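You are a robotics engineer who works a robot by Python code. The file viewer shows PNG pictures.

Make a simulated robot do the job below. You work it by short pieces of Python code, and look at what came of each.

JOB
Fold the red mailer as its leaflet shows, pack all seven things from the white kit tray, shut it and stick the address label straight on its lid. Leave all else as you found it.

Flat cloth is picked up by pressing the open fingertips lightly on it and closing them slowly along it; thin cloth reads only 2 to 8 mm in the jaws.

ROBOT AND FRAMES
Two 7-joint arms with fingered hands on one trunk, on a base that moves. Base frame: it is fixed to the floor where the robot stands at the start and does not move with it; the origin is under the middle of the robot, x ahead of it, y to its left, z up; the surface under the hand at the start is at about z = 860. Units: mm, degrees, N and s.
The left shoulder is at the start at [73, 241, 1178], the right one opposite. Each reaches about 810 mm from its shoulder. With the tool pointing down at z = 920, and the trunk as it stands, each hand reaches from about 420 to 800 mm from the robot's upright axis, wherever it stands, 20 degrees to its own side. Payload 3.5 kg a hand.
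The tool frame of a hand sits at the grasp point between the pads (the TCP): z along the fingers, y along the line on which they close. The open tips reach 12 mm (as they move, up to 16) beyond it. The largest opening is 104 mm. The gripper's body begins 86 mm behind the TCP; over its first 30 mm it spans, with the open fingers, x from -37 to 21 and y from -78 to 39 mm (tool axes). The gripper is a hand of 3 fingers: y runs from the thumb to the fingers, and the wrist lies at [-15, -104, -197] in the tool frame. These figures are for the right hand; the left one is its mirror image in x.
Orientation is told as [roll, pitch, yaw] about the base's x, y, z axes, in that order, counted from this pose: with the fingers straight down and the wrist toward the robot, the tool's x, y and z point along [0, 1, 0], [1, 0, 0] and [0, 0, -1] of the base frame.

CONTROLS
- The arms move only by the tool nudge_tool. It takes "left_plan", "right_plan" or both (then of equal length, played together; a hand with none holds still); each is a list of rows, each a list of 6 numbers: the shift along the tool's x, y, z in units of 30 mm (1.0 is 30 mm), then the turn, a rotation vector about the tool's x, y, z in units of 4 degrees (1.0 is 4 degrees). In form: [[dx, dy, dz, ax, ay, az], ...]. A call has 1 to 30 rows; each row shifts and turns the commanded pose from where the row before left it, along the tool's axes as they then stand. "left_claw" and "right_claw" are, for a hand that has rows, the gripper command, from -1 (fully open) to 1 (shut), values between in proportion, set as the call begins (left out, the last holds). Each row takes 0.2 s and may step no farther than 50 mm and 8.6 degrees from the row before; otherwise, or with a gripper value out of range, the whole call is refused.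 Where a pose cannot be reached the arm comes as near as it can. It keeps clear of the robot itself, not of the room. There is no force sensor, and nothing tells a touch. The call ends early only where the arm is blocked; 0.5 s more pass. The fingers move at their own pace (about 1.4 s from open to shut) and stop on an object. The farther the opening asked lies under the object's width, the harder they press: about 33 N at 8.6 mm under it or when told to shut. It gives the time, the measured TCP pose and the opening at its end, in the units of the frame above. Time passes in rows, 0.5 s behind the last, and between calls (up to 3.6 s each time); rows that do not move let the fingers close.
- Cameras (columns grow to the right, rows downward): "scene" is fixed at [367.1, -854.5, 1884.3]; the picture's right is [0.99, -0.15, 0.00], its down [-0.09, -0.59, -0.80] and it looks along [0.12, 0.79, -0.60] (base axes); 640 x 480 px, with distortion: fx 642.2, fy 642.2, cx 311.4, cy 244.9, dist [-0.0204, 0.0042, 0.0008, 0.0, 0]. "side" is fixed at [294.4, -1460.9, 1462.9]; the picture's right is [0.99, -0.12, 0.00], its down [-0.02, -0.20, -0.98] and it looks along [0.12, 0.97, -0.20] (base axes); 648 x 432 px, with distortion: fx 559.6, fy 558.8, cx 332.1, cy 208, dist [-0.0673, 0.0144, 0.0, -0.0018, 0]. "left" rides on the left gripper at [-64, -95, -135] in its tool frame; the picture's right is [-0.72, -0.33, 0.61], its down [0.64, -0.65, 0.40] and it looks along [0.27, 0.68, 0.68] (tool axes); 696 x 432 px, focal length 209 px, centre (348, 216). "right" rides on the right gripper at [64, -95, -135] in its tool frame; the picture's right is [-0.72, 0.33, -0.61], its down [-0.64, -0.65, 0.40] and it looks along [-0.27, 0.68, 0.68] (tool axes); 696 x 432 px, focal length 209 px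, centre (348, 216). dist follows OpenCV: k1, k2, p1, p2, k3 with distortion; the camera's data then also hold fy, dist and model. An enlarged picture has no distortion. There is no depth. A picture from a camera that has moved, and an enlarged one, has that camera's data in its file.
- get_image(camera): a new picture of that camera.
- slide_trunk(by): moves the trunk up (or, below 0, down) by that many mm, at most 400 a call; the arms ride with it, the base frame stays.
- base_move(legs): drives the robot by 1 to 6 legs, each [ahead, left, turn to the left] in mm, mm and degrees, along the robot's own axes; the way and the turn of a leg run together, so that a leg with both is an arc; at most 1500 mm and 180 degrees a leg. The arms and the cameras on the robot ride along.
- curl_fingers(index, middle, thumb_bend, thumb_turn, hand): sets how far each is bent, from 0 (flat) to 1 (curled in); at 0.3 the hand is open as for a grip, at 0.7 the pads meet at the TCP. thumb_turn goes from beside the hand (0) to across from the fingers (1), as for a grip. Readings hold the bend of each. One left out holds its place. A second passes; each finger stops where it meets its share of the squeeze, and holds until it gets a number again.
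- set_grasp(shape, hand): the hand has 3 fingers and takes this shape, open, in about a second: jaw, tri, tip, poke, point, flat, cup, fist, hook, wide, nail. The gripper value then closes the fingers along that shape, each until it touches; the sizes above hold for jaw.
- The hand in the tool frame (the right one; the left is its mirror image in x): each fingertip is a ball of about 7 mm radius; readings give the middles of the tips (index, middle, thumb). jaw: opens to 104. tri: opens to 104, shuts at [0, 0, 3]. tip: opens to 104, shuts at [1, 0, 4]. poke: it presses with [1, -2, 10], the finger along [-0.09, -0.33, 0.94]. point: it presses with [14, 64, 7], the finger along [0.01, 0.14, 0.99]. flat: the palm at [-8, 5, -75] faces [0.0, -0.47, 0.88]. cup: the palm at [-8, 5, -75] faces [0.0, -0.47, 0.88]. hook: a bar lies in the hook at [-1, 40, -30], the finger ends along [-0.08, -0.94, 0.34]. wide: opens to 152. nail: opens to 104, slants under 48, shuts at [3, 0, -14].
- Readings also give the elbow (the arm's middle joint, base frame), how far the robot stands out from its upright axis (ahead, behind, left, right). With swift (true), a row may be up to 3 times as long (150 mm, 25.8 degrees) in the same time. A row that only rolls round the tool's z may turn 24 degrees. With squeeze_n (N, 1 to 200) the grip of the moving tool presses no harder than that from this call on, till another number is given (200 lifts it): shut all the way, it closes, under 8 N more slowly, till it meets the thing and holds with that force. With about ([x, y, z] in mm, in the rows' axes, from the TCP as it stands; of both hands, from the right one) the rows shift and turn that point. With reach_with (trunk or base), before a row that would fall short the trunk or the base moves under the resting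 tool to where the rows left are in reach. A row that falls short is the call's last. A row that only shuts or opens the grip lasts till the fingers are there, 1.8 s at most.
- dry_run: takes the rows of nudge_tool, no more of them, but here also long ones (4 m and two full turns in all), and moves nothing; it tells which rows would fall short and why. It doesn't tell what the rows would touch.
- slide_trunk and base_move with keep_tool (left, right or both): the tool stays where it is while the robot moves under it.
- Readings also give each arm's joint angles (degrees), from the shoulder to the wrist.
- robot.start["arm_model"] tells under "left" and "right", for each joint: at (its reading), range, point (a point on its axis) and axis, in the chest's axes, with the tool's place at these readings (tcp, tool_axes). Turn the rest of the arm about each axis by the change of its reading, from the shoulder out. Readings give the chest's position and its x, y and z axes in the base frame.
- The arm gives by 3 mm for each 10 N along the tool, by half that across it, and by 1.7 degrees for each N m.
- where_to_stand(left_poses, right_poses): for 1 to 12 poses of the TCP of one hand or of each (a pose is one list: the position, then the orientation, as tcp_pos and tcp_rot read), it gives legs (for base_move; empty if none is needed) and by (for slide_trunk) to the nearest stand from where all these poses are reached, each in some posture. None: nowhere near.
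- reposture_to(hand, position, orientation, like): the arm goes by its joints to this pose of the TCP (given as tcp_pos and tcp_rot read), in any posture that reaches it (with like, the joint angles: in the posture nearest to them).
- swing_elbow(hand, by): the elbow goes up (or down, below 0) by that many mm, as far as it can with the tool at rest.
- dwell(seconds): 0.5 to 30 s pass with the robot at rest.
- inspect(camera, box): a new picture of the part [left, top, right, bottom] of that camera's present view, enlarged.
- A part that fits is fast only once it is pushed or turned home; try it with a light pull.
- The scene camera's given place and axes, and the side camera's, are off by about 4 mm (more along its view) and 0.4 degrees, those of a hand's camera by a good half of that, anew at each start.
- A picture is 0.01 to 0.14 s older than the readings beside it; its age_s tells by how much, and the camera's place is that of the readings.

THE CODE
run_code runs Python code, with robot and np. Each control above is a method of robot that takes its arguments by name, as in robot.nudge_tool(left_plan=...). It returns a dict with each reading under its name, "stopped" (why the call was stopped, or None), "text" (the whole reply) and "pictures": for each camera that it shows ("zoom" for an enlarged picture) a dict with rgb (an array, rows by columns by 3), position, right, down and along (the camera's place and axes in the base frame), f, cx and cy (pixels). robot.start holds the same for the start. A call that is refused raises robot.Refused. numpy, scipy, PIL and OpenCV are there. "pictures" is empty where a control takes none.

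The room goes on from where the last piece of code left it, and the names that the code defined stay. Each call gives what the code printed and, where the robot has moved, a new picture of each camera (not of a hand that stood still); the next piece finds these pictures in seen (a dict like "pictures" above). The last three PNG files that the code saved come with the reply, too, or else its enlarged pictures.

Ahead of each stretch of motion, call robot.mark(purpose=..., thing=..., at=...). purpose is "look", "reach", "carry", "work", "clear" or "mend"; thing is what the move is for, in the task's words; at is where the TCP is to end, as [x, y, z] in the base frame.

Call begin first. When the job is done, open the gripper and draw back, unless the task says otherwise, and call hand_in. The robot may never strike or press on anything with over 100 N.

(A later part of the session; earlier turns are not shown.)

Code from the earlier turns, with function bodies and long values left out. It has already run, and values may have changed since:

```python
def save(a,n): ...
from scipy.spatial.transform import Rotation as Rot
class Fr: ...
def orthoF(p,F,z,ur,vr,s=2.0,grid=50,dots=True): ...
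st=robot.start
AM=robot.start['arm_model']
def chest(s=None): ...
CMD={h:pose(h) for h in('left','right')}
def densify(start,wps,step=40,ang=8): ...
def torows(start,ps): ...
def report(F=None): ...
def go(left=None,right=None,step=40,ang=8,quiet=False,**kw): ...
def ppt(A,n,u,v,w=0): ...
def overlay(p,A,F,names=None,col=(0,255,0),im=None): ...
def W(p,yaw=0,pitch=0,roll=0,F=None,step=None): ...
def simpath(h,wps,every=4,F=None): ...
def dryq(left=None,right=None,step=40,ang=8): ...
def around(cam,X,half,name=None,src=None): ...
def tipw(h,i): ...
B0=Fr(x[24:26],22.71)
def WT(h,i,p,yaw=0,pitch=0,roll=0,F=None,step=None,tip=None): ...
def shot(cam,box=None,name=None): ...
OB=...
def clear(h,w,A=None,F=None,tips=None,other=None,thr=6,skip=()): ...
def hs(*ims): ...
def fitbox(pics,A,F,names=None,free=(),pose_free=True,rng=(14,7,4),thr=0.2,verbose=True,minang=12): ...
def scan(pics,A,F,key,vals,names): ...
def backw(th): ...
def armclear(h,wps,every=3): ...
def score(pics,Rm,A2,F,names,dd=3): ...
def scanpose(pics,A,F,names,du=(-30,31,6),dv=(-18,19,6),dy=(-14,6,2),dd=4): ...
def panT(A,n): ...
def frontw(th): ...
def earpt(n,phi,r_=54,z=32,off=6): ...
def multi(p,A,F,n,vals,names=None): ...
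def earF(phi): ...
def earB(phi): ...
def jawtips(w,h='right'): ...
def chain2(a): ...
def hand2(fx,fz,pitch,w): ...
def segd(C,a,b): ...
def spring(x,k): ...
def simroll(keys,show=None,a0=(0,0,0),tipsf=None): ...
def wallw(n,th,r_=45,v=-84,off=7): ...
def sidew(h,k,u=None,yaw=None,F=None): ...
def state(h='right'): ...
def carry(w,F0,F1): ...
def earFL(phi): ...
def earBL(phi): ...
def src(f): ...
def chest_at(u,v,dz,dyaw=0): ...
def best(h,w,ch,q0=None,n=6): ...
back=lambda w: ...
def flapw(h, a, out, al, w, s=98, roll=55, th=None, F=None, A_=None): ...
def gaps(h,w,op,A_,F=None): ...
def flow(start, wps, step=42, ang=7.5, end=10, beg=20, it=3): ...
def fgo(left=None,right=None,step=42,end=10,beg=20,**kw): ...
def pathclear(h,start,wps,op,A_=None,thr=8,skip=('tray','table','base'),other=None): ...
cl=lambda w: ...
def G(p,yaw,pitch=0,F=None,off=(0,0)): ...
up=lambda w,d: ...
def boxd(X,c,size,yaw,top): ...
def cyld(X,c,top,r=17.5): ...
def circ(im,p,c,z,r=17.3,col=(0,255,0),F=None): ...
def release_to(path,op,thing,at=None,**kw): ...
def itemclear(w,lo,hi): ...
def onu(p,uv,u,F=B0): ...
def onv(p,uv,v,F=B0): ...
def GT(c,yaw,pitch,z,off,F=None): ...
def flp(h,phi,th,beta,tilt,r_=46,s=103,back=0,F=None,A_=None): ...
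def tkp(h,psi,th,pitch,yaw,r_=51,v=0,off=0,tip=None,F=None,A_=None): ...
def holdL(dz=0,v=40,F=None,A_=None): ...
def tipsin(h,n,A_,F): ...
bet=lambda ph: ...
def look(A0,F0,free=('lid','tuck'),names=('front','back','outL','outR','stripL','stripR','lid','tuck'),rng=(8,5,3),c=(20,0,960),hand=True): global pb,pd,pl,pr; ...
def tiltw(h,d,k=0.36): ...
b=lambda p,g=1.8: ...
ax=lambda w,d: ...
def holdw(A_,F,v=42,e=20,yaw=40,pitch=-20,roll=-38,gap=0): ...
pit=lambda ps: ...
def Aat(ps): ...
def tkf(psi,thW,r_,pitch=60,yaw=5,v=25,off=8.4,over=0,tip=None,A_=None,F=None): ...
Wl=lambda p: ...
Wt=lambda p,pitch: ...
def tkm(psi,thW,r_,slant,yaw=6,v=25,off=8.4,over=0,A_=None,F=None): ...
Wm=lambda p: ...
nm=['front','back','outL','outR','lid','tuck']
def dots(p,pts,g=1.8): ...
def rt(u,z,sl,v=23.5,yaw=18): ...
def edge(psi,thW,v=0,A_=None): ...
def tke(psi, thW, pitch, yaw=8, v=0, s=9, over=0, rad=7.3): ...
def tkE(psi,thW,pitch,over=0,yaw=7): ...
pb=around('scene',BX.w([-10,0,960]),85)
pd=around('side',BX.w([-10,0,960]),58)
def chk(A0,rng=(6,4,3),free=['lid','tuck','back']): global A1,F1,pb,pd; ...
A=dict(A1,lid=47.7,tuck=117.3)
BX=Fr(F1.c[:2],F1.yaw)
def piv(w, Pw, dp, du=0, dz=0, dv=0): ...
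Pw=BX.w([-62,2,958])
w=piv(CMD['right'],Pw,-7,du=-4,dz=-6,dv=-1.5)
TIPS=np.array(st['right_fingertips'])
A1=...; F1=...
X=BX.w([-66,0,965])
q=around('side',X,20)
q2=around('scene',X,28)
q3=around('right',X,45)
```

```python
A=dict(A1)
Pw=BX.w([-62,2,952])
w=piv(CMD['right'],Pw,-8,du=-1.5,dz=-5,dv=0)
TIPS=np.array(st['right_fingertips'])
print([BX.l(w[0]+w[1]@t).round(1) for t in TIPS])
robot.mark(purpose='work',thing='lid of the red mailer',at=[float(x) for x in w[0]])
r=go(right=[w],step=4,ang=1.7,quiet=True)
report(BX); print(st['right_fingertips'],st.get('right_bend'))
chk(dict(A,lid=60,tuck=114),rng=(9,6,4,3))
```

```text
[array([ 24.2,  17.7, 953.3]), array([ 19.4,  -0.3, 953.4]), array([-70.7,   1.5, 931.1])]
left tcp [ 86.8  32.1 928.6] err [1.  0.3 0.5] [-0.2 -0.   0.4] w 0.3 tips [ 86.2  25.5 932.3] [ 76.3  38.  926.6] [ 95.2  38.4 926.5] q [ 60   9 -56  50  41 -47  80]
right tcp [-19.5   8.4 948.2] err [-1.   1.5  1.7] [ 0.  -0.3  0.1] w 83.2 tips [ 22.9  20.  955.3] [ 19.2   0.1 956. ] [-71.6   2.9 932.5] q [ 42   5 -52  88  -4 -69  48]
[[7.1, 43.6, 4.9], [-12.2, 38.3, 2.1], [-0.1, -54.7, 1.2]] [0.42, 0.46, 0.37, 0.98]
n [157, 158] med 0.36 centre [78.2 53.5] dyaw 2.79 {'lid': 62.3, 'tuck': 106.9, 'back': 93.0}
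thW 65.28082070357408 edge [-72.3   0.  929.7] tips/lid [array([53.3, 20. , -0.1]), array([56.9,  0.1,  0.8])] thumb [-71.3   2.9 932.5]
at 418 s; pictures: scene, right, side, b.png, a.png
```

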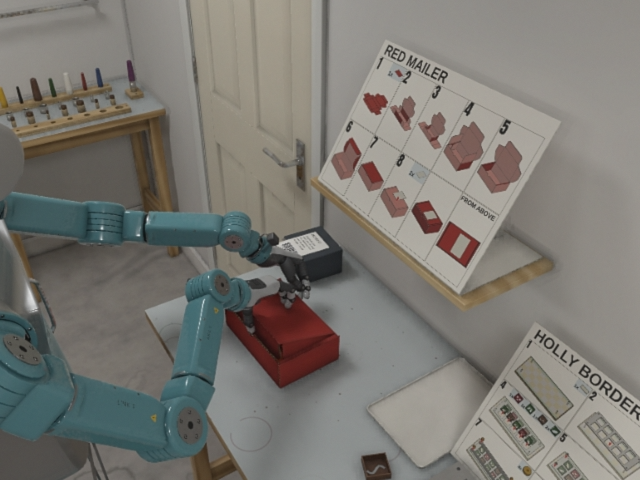

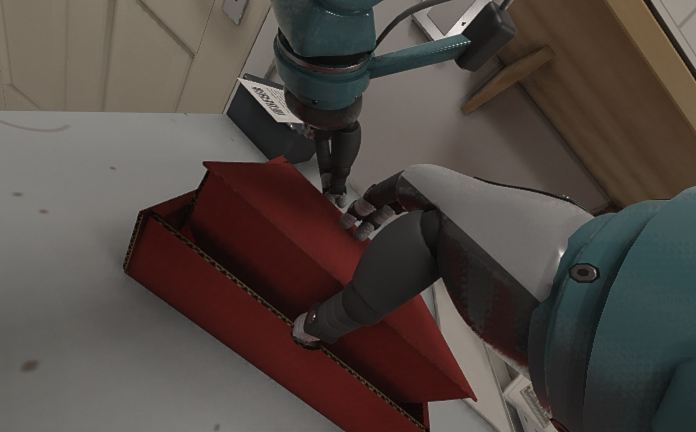

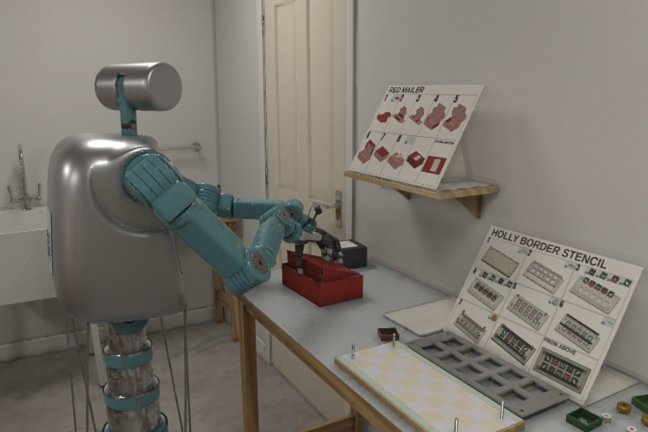

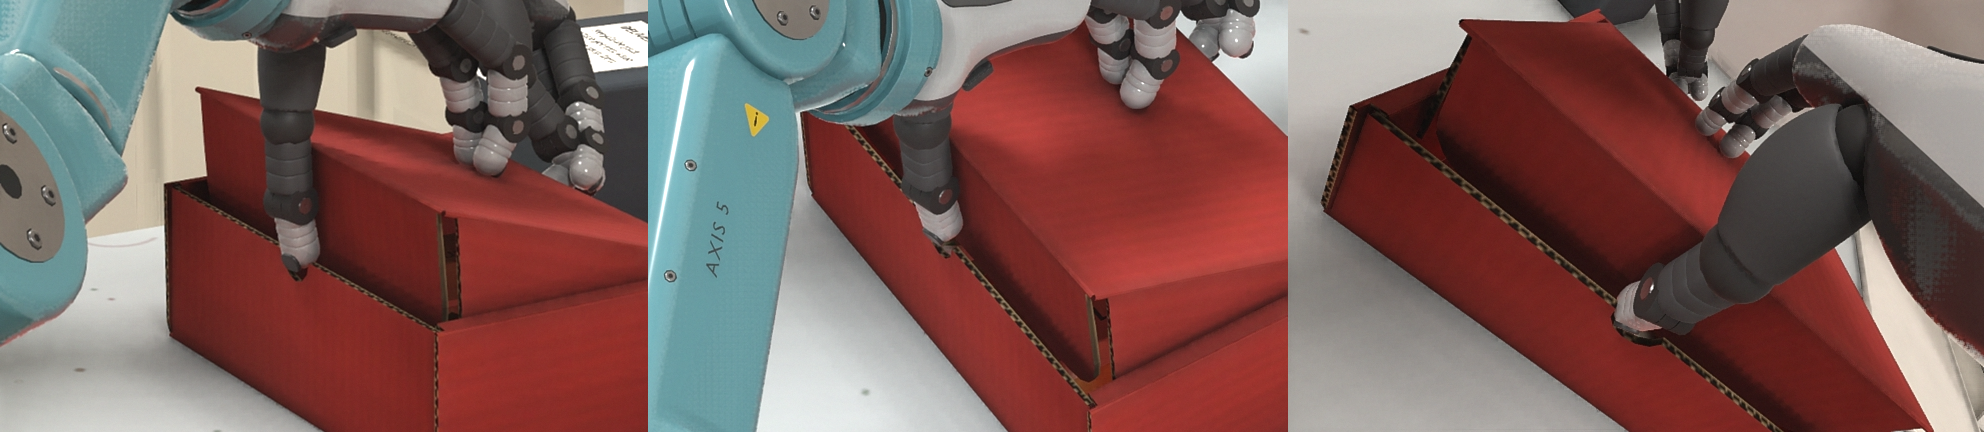

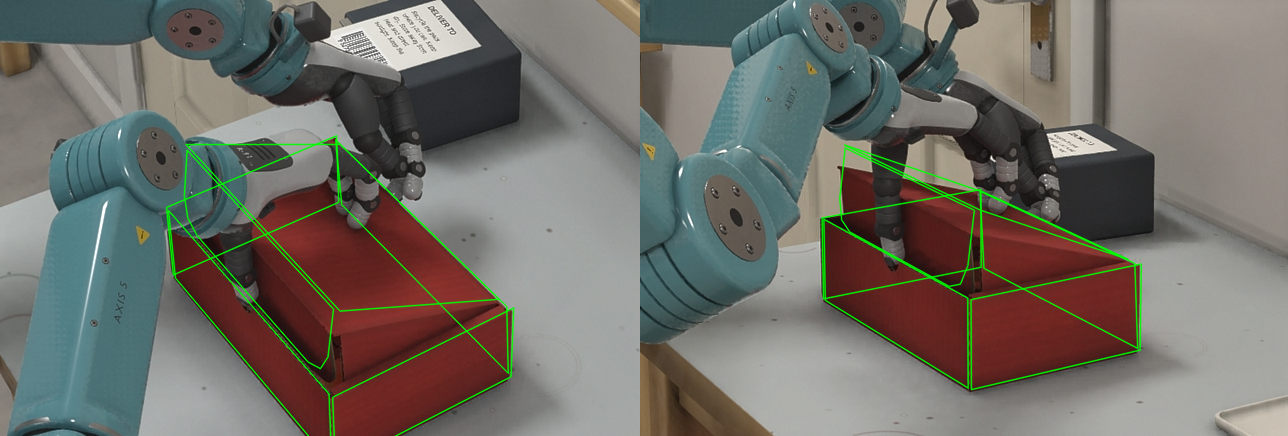

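```python
A1,F1=fitbox([pb,pd],dict(A,lid=72,tuck=110),BX,names=['front','back','outL','outR','stripL','stripR','lid','tuck'],free=['lid','back'],rng=(6,4,3))
print('thW',A1['lid']+A1['back']-90,'tips/lid',tipsin('right','lid',A1,F1)[:2])
A=dict(A1); BX=Fr(F1.c[:2],F1.yaw)
TIPS=np.array(st['right_fingertips']); tm=(TIPS[0]+TIPS[1])/2
c0=BX.l(CMD['right'][0]+CMD['right'][1]@tm); print(c0)
def rf(u,z,pitch,v=5,yaw=7): return WT('right',0,[u,v,z],yaw,pitch,0,BX,tip=tm)
wp=[rf(c0[0]-14,c0[2]+10,15,c0[1]-1),rf(-25,978,18),rf(-54,984,22),rf(-56,962,22),rf(-56,937.5,22)]
for w in wp: print(BX.l(w[0]+w[1]@TIPS[2]).round(),clear('right',w,A,BX,tips=TIPS,thr=10,skip=('base','tuck')))
robot.mark(purpose='work',thing='lid of the red mailer',at=[float(x) for x in wp[-1][0]])
r=go(right=flow(CMD['right'],wp,step=16,end=5,beg=8,it=2),ang=8.5,quiet=True)
report(BX); print(st['right_fingertips'],st.get('right_bend'))
chk(dict(A,lid=87,tuck=90),rng=(6,4,3),free=['lid','back'])
```

```text
n [153, 147] med 0.4 centre [78.2 53.5] dyaw 2.77 {'lid': 70.6, 'back': 93.1}
thW 73.67828056205806 tips/lid [array([52.4, 20. , -7.9]), array([56.1,  0.1, -7.6])]
[ 22.3   8.5 953.7]
[-84.  -1. 941.] front/thb2:4 lid/idx2:3 lid/mid2:4
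[-116.   -4.  951.] lid/idx2:8 lid/mid2:8
[-143.   -3.  950.] lid/idx2:6 lid/mid2:5
[-145.   -3.  928.] lid/idx1:2 lid/idx2:-7 lid/mid1:3 lid/mid2:-7
[-145.   -3.  904.] lid/idx0:-1 lid/idx1:-9 lid/idx2:4 lid/mid0:5 lid/mid1:-8 lid/mid2:3
left tcp [ 86.6  31.8 928.1] err [ 0.5 -0.1 -0. ] [-0.1  0.1  0.3] w 0.3 tips [ 86.   25.3 931.8] [ 75.4  37.4 925.7] [ 95.   38.1 926. ] q [ 60   9 -56  50  41 -47  80]
right tcp [-95.5   3.2 925.2] err [-0.2  0.4 -0.2] [-0.   0.3  0. ] w 73.1 tips [-62.3  13.1 934.2] [-61.7  -6.1 937.9] [-142.2   -2.9  904.3] q [ 29  12 -58 104 -18 -70  55]
[[5.8, 35.1, 4.3], [-13.3, 34.8, 0.2], [-0.3, -51.5, 2.0]] [0.48, 0.5, 0.38, 0.98]
n [209, 172] med 0.41 centre [74.5 52.9] dyaw 2.88 {'lid': 86.9, 'back': 92.8}
thW 89.6482378019715 edge [-77.   0. 869.] tips/lid [array([129.7,  13.6,  -0.4]), array([129.2,  -5.6,  -4.1])] thumb [-138.5   -2.2  904.3]
at 420 s; pictures: scene, right, side, b.png, a.png
```

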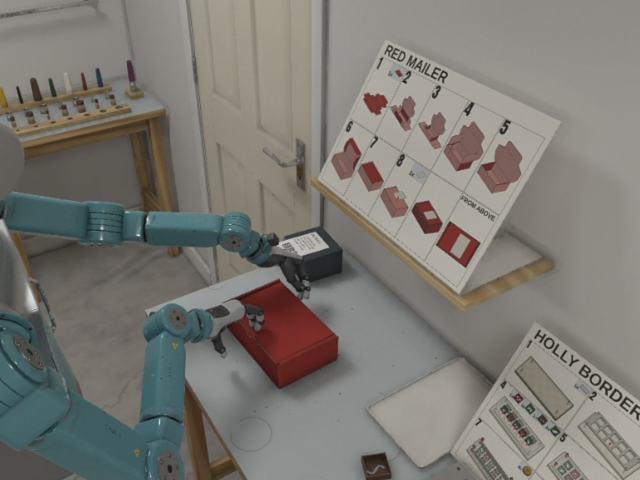

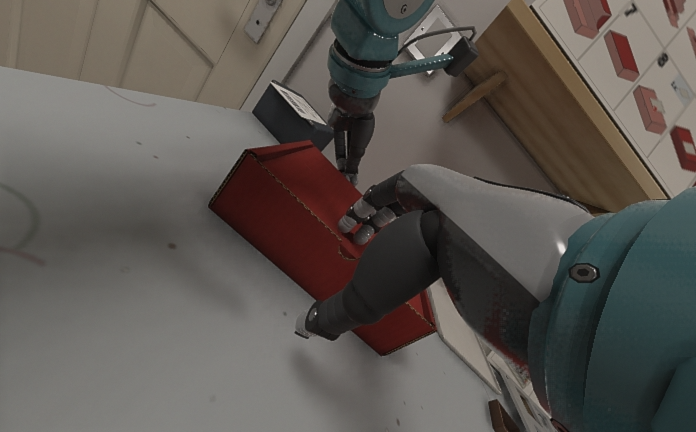

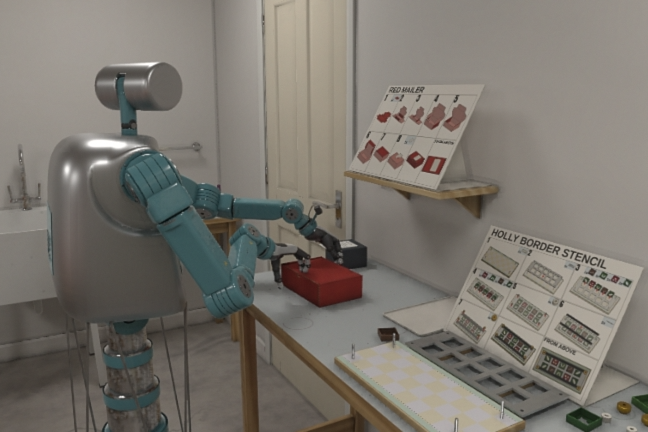

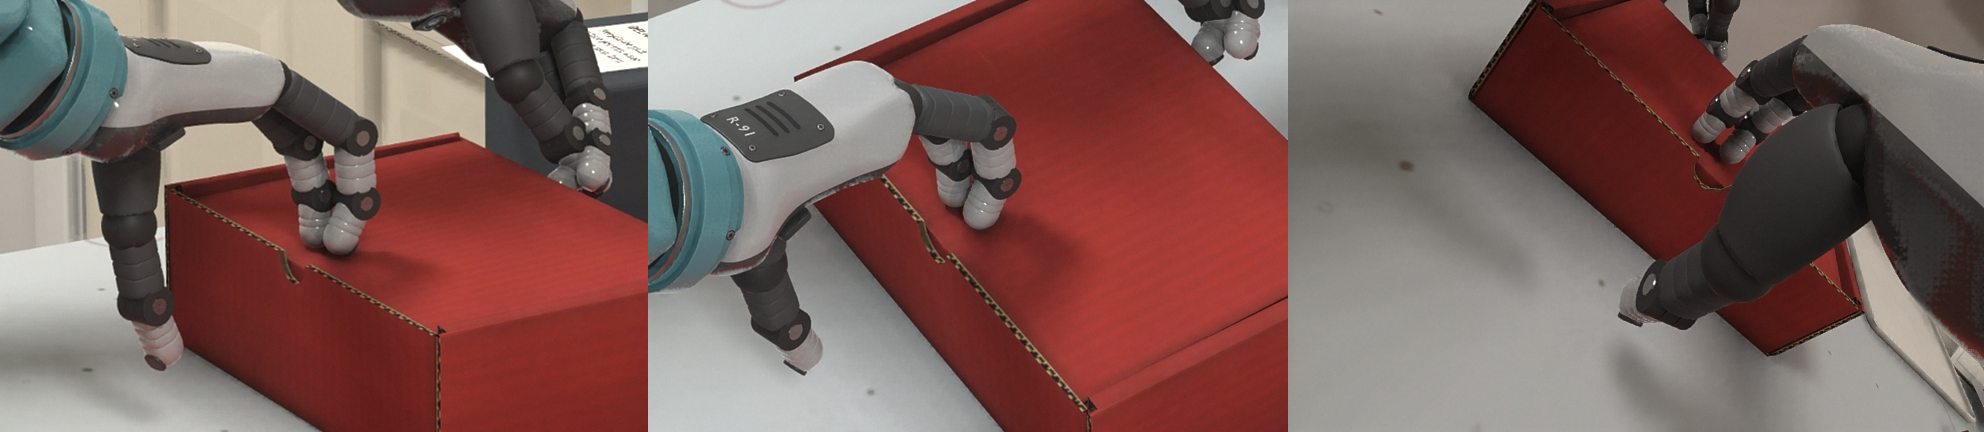

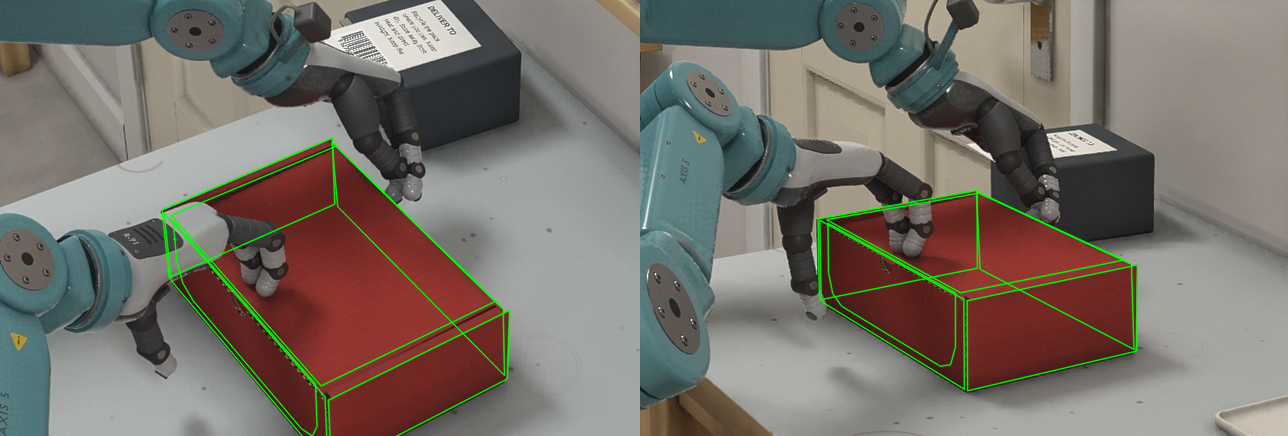

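```python
A=dict(A1); BX=Fr(F1.c[:2],F1.yaw)
q=shot('scene',[375,150,505,290]); q2=shot('scene',[265,215,355,283]); q3=shot('left',[120,80,330,220])
save(hs(b(q,1.3),b(q2,1.3)),'a.png'); save(b(q3,1.2),'b.png')
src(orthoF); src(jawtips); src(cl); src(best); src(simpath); print(OB)
```

```text
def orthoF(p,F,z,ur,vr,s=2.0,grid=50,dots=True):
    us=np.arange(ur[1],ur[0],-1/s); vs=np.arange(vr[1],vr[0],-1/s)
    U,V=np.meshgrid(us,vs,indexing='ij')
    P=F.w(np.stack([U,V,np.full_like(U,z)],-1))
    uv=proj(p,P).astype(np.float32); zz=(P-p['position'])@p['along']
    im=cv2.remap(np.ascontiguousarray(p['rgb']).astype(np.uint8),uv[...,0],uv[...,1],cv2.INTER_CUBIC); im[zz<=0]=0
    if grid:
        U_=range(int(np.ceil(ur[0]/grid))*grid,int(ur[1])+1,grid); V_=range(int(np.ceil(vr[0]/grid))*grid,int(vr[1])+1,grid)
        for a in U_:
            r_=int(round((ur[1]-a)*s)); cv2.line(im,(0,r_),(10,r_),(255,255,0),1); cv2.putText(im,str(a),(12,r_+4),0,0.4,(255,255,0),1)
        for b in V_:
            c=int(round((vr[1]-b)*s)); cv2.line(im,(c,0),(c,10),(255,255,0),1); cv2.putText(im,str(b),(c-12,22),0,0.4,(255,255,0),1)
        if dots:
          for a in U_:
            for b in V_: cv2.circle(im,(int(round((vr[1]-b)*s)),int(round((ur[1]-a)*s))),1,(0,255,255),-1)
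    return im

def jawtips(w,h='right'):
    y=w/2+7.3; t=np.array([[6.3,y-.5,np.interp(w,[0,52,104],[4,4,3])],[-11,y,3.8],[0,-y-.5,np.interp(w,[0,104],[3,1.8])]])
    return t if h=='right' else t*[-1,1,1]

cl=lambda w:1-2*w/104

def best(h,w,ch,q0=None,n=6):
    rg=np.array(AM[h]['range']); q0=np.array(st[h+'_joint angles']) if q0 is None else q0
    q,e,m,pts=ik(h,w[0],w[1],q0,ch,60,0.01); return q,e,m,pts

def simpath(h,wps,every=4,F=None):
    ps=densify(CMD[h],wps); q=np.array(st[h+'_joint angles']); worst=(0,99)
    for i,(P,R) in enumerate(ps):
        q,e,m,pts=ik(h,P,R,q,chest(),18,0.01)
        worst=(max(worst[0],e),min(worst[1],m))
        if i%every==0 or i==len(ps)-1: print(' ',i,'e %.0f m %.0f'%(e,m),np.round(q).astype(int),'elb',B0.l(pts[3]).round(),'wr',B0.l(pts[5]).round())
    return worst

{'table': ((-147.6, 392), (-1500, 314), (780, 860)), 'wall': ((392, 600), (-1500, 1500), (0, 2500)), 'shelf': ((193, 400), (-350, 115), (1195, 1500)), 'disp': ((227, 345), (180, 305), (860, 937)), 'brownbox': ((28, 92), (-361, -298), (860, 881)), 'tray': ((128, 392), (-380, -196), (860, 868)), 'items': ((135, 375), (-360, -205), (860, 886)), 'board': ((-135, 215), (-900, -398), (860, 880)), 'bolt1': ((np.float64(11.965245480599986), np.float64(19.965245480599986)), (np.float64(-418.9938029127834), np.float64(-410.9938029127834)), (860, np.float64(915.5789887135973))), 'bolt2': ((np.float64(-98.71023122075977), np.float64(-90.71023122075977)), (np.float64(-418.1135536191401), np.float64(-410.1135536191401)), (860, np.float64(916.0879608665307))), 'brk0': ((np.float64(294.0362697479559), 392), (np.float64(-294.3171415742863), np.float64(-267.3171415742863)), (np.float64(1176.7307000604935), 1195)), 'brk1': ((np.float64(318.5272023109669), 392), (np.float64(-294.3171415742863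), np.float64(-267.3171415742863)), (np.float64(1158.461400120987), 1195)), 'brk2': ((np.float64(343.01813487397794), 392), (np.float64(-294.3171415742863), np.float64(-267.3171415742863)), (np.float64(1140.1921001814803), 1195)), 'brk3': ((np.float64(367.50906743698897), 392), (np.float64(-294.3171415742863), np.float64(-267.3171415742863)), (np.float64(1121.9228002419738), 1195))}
at 420 s; pictures: a.png, b.png
```

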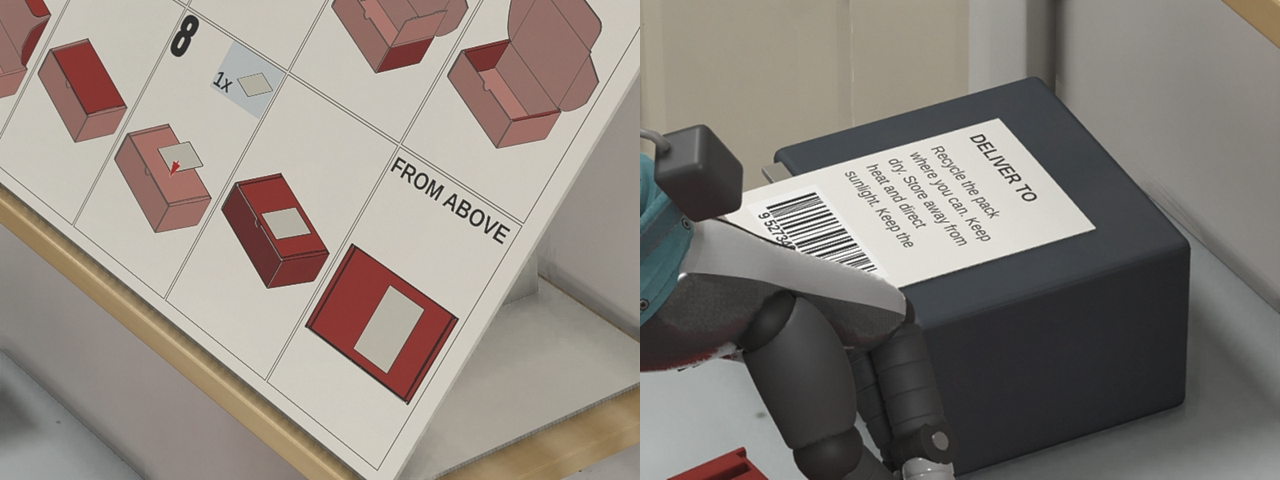

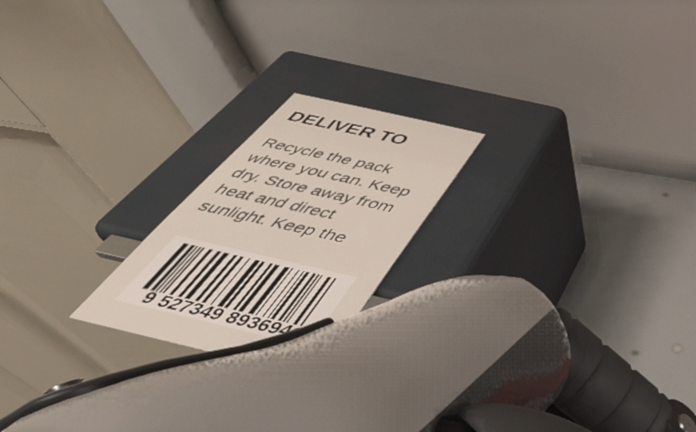

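```python
A=dict(A,lid=87.2,tuck=90,back=92.8)
LB=Fr(B0.w([196.5,255.4,0])[:2],B0.yaw-4.7)     # label frame: origin at the middle of its front edge
for yo in (0,-10,-20):
  for pit in (60,):
    wg=W([12,0,935.3],yo,pit,0,LB)
    q,e,m,pts=best('left',wg,chest(),np.array([20,15,-40,90,0,-40,0.]))
    print(yo,pit,'pick e %.1f m %.0f'%(e,m),q.round(),'elb',B0.l(pts[3]).round(),clear('left',wg,A,BX,tips=jawtips(36,'left'),thr=25))
    wl=W([-40,-20.4,965],yo,pit+5,0,BX)
    q2,e,m,pts=best('left',wl,chest(),q)
    print('   lay e %.1f m %.0f'%(e,m),q2.round(),'elb',B0.l(pts[3]).round(),'wr',B0.l(pts[5]).round(),clear('left',wl,A,BX,tips=jawtips(0,'left'),thr=25))
print(AM['left']['range'])
wg=W([12,0,935.3],-10,60,0,LB)
dryq(left=[up(CMD['left'],60),W([-40,10,1010],-10,40,0,LB),W([-20,0,940],-10,60,0,LB),wg,W([-40,0,1000],-10,60,0,LB),W([-40,-20.4,1020],-10,62,0,BX),W([-40,-20.4,965],-10,65,0,BX)])
```

```text
0 60 pick e 0.0 m 25 [37.  2. -6. 43. -1. 22.  6.] elb [-275.  297. 1041.] disp/idx2:11 disp/mid2:11 disp/thb2:22 eFL/cam:13 flapL/cam:21 inL/cam:19 lid/cam:24 outL/cam:10 stripL/cam:14
   lay e 0.0 m 8 [  9. -15. -32.  75.  56.  39. -70.] elb [-415.  193.  996.] wr [-188.   34.  954.] front/thb0:22 front/thb1:14 front/thb2:17 lid/thb0:23 lid/thb1:12 lid/thb2:12 tuck/thb0:23 tuck/thb1:14 tuck/thb2:17
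-10 60 pick e 0.0 m 35 [ 43.  13. -32.  37.  15.  28.  15.] elb [-256.  343. 1064.] disp/idx2:11 disp/mid2:11 disp/thb2:21
   lay e 0.0 m 7 [  4. -16. -23.  81.  34.  22. -50.] elb [-434.  193.  993.] wr [-184.   73.  954.] front/thb0:22 front/thb1:14 front/thb2:17 lid/thb0:23 lid/thb1:12 lid/thb2:12 tuck/thb0:23 tuck/thb1:14 tuck/thb2:17
-20 60 pick e 2.7 m 6 [ 57.  10. -63.   8.  26.  49.  32.] elb [-212.  317. 1109.] disp/idx2:12 disp/mid2:11 disp/thb2:21
   lay e 1340.7 m 0 [170.  24.  20.   2. 109.  59. 172.] elb [-420.  420. 1549.] wr [-340.  530. 1794.] front/thb0:21 front/thb1:14 front/thb2:17 lid/thb0:22 lid/thb1:12 lid/thb2:12 tuck/thb0:22 tuck/thb1:14 tuck/thb2:17
[[-66.0, 170.0], [-23.0, 147.0], [-147.0, 147.0], [2.0, 144.0], [-164.0, 164.0], [-115.0, 115.0], [-172.0, 172.0]]
left hand would fall short: row 25, 26 (row 25: the arm would meet the robot's body; short by 35.0 mm and 1.0 degrees; another posture of the arm reaches the last pose; with reach_with the robot looks for a place from which the rows are in reach)
at 420 s; pictures: scene, side
```

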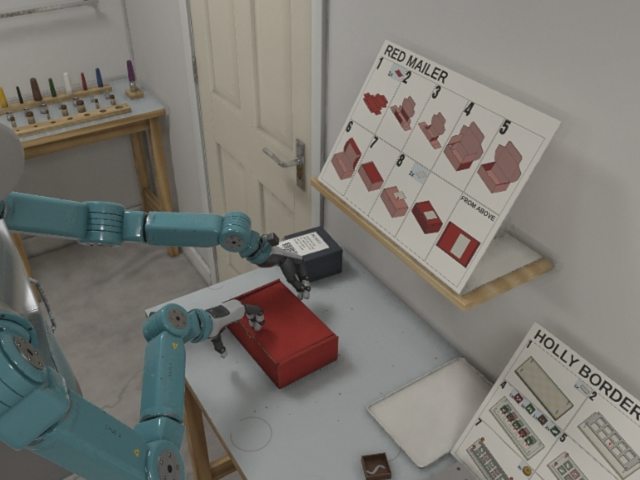

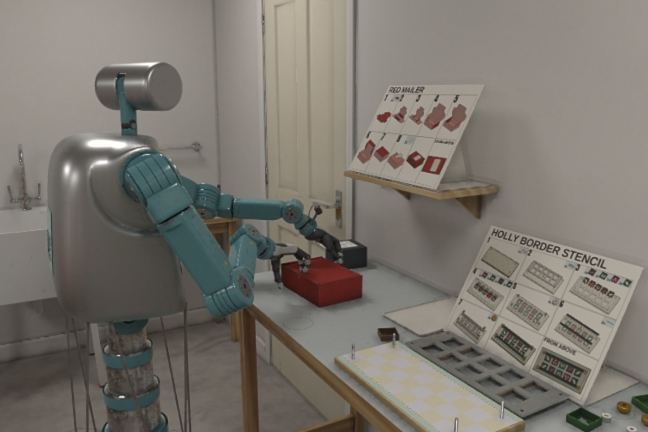

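```python
import io,contextlib
def dq(**k):
    f=io.StringIO()
    with contextlib.redirect_stdout(f): dryq(**k)
    return f.getvalue()[:150].strip()
def layw(wg,tilt,z,u=-44,v=-20.4,g=12):
    # hand pose that puts the pinched label (taken to lie in the pinch plane) along the box, far end tilted down by tilt
    Rg=wg[1]; n=Rg[:,1]; d=LB.R[:,0]; ax_=np.cross([0,0,1.],n); a=np.arcsin(np.linalg.norm(ax_)); Rt=Rot.from_rotvec(ax_/np.linalg.norm(ax_)*a).as_matrix()
    Lab=Rt@LB.R
    T=BX.R@Rot.from_euler('y',tilt,degrees=True).as_matrix()
    return (BX.w([u,v,z]),T@Lab.T@Rg)
for yo in (-12,-17,-22):
  for pit in (55,62):
    wg=W([12,0,935.3],yo,pit,0,LB)
    for tilt in (22,):
        wl=layw(wg,tilt,975)
        print(yo,pit,tilt,B0.l(wl[0]+wl[1]@np.array([15,-104,-197.])).round(),dq(left=[up(CMD['left'],60),W([-40,10,1010],yo,40,0,LB),W([-20,0,940],yo,pit,0,LB),wg,W([-40,0,1000],yo,pit,0,LB),up(wl,50),wl]))
```

```text
-12 55 22 [-186.   75.  950.] left hand would fall short: row 24, 25 (row 24: the arm would meet the other arm; short by 27.0 mm and 2.0 degrees; another posture of the arm reaches
-12 62 22 [-186.   75.  950.] left hand would fall short: row 24, 26 (row 24: the arm would meet the robot's body; short by 38.0 mm and 2.0 degrees; another posture of the arm reac
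-17 55 22 [-181.   92.  948.] left hand would fall short: row 24, 25 (row 24: the arm would meet the other arm; short by 10.0 mm and 1.0 degrees; another posture of the arm reaches
-17 62 22 [-181.   92.  948.] left hand would fall short: row 25, 26 (row 25: the arm would meet the other arm; short by 7.0 mm and 0.0 degrees; another posture of the arm reaches
-22 55 22 [-176.  108.  945.] left hand would fall short: row 25 (row 25: the arm would meet the other arm; short by 28.0 mm and 2.0 degrees; another posture of the arm reaches the
-22 62 22 [-176.  108.  945.] left hand would fall short: row 16, 26 (row 16: the arm is stretched; short by 9.0 mm and 0.0 degrees; another posture of the arm reaches the last pos
at 420 s; pictures: scene, side
```

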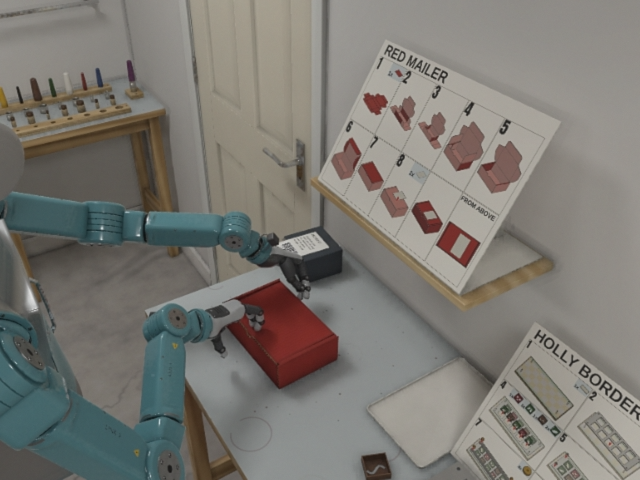

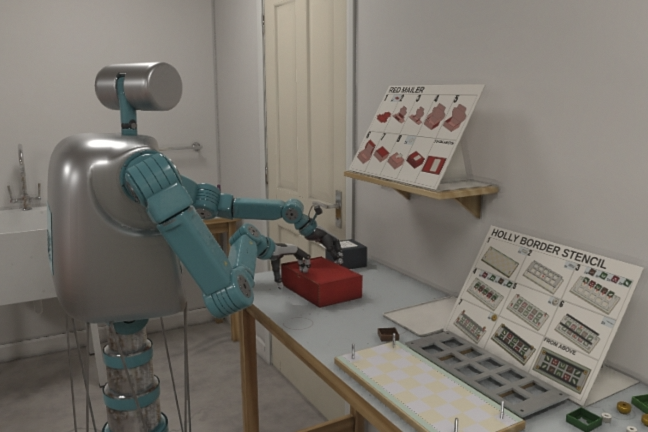

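```python
def dq2(L,R,n=30):
    a={}
    for h,w in(('left',L),('right',R)):
        ps=densify(CMD[h],w,40,8)
        if len(ps)>n: ps=[ps[int(round(i))] for i in np.linspace(0,len(ps)-1,n)]
        a[h]=ps
    m=max(len(v) for v in a.values())
    t=robot.dry_run(**{h+'_plan':torows(CMD[h],v+[v[-1]]*(m-len(v))) for h,v in a.items()})['text']
    return ' | '.join(l for l in t.split('\n') if 'fingertips' not in l)[:230]
Rw=W([35,-95,1010],50,10,0,BX)
for yo in (-10,-14,-18):
  for pit in (55,62):
    wg=W([12,0,935.3],yo,pit,0,LB)
    wl=layw(wg,22,975)
    print(yo,pit,dq2([up(CMD['left'],60),W([-40,10,1010],yo,40,0,LB),W([-20,0,940],yo,pit,0,LB),wg,W([-40,0,1000],yo,pit,0,LB),up(wl,50),wl,up(wl,-18)],[up(CMD['right'],70),Rw]))
wp_=W([40,-22,945],50,10,0,BX)
print(clear('right',wp_,A,BX,tips=jawtips(0),other=(wl,jawtips(0,'left')),thr=40))
```

```text
-10 55 every row is in reach
-10 62 left hand would fall short: row 23 (row 23: the arm would meet the robot's body; short by 35.0 mm and 2.0 degrees; another posture of the arm reaches the last pose; with reach_with the robot looks for a place from which the rows a
-14 55 every row is in reach
-14 62 every row is in reach
-18 55 every row is in reach
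-18 62 every row is in reach
back/idx1:31 back/idx2:26 back/mid1:17 back/mid2:14 back/thb2:29 lid/idx1:19 lid/idx2:1 lid/mid1:14 lid/mid2:1 lid/thb1:15 lid/thb2:-1 other/thb0:36 other/thb1:36
at 420 s; pictures: scene, side
```

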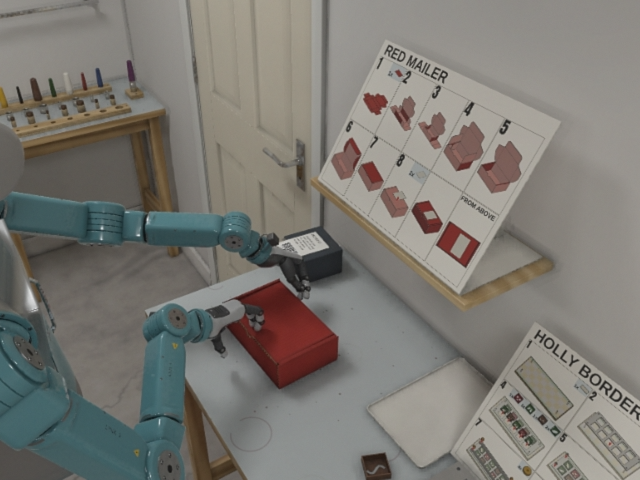

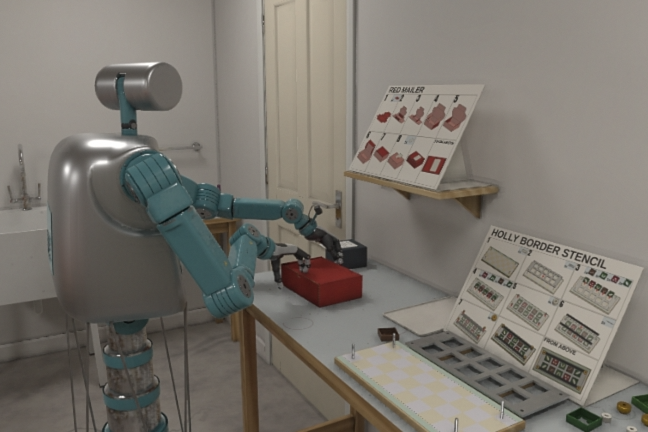

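```python
YO,PG=-14,62
Rw=W([45,-200,990],35,10,0,BX)
wpre=W([-38,6,941],YO,PG,0,LB)
l0=up(CMD['left'],35); r0=up(CMD['right'],45)
Lp=[W([110,130,1010],20,10,-20,B0),W([-48,8,985],YO,PG-8,0,LB),wpre]
Rp=[W([-40,-70,1015],18,16,0,BX),Rw]
pathclear('left',l0,Lp,36,thr=15,other=(r0,TIPS)); pathclear('right',r0,Rp,30,thr=15)
print(dq2([l0]+Lp,[r0]+Rp))
```

```text
clear
   clear
every row is in reach
at 420 s; pictures: scene, side
```

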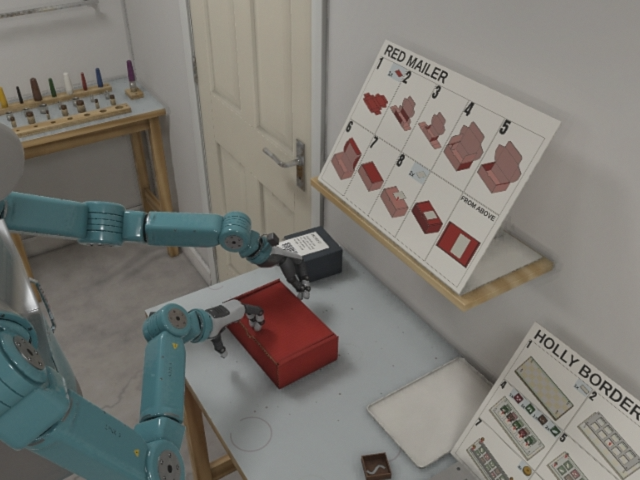

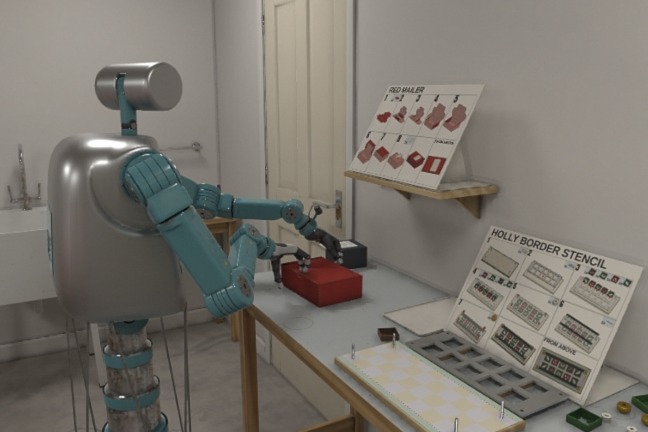

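```python
robot.mark(purpose='clear',thing='red mailer',at=[float(x) for x in r0[0]])
r=go(left=[l0],right=[r0],step=15,quiet=True)
report(BX)
chk(dict(A,lid=87,tuck=90),rng=(5,4,3),free=['lid','back'])
```

```text
left tcp [ 91.1  32.8 963.2] err [1.1 0.8 0.1] [ 0.1 -0.   0.3] w 0.3 tips [ 90.4  26.3 966.9] [ 79.9  38.5 960.8] [ 99.4  39.2 961.1] q [ 63  12 -57  57  42 -52  83]
right tcp [-90.5   4.  968.6] err [ 1.   0.7 -1.8] [-0.   0.3 -0.1] w 72.9 tips [-56.   13.9 977.7] [-54.8  -3.2 979.6] [-137.2   -1.9  947.7] q [ 32  11 -56 110 -15 -77  50]
n [241, 191] med 0.5 centre [74.9 52.9] dyaw 2.93 {'lid': 86.0, 'back': 94.5}
thW 90.51696264914875 edge [-78.1   0.  866.7] tips/lid [array([125.1,  13.9, -46. ]), array([123.9,  -3.1, -47.8])] thumb [-137.6   -1.7  947.7]
at 421 s; pictures: scene, right, left, side, b.png, a.png
```

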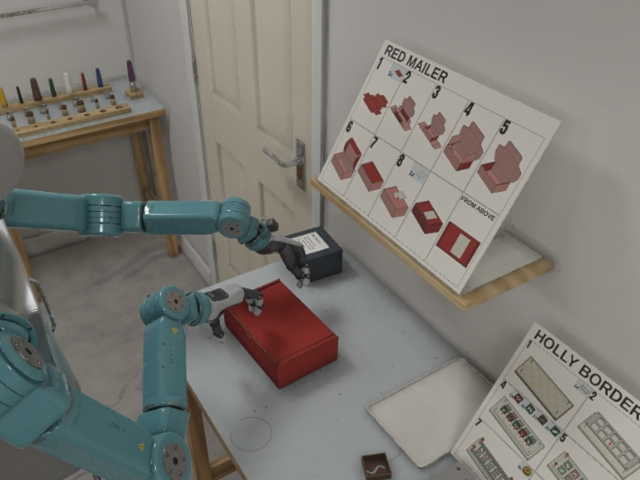

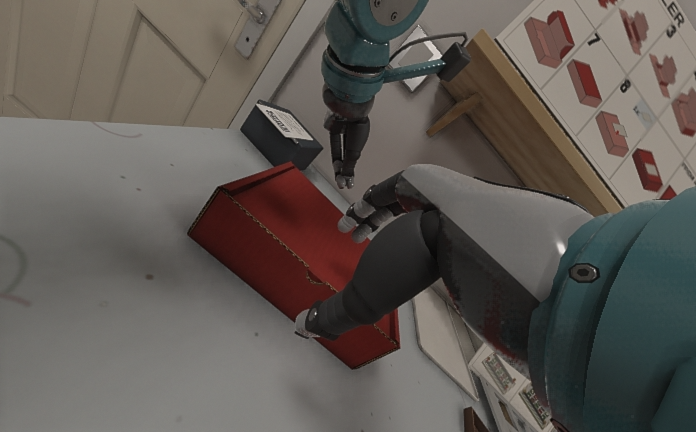

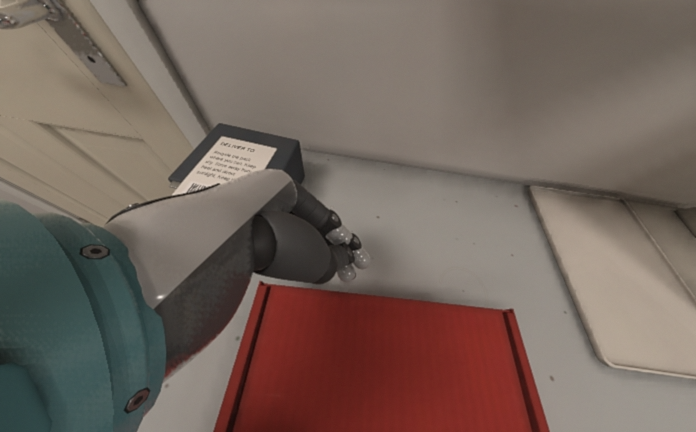

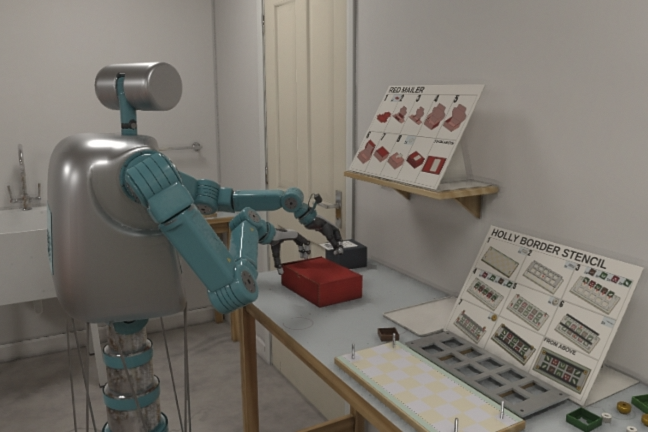

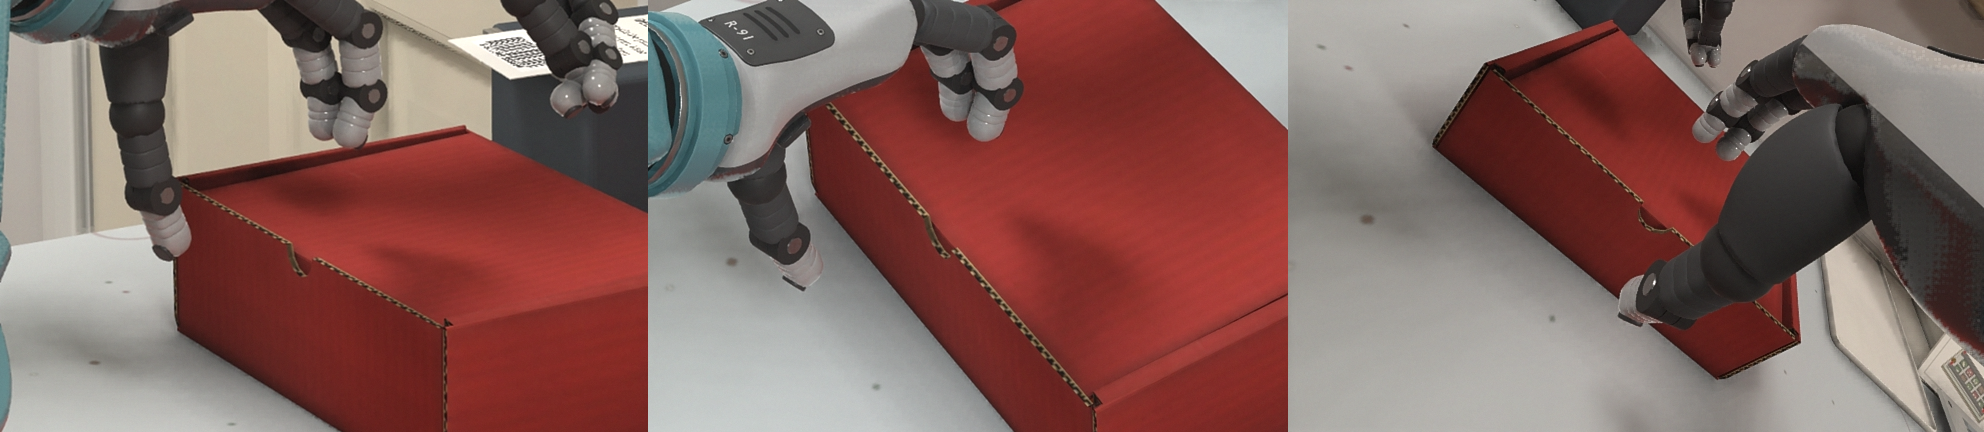

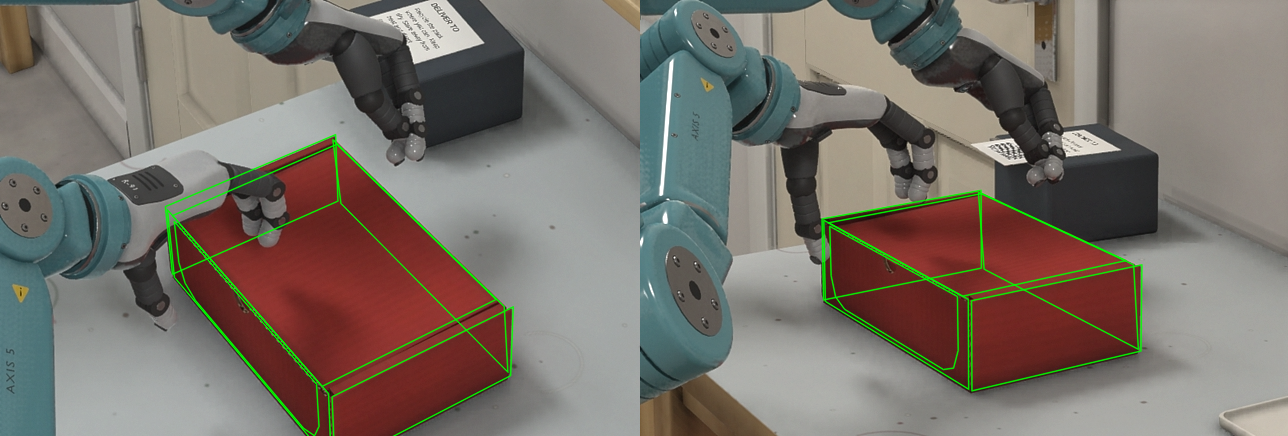

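```python
A=dict(A1); BX=Fr(F1.c[:2],F1.yaw)
robot.mark(purpose='reach',thing='address label',at=[float(x) for x in wpre[0]])
r=go(left=flow(CMD['left'],Lp,38,end=10,beg=20),right=flow(CMD['right'],Rp,30,end=10,beg=20),ang=8.5,quiet=True,left_claw=cl(36),right_claw=cl(4))
report(LB); print(st['left_fingertips'],st['right_fingertips'])
X=LB.w([25,0,935])
ps=around('scene',X,40); pq=around('side',X,28); pl=around('left',X,90)
save(hs(b(ps,1.3),b(pq,1.3),b(pl,1.5)),'a.png')
```

```text
left tcp [-35.5   3.9 939.2] err [ 2.5 -2.1 -1.8] [-0.  -0.1  0.3] w 15.0 tips [-40.7  -0.8 939.5] [-40.7  15.5 940.6] [-36.7   4.3 949.7] q [  44   31  -64   56 -116  -35  172]
right tcp [ -33.2 -404.9  987.9] err [ 0.9 -0.8 -2.1] [0.2 0.2 0.3] w 3.8 tips [ -30.7 -393.5  986.1] [ -18.9 -406.1  986. ] [ -39.4 -411.9  983.9] q [ 57  31 -43  71  65 -55 -18]
[[-5.8, -1.6, -3.6], [10.0, -2.4, -7.6], [0.1, 8.7, -6.1]] [[6.7, 9.1, 3.5], [-10.5, 9.2, 3.5], [-0.9, -9.8, 2.3]]
at 426 s; pictures: scene, right, left, side, a.png
```

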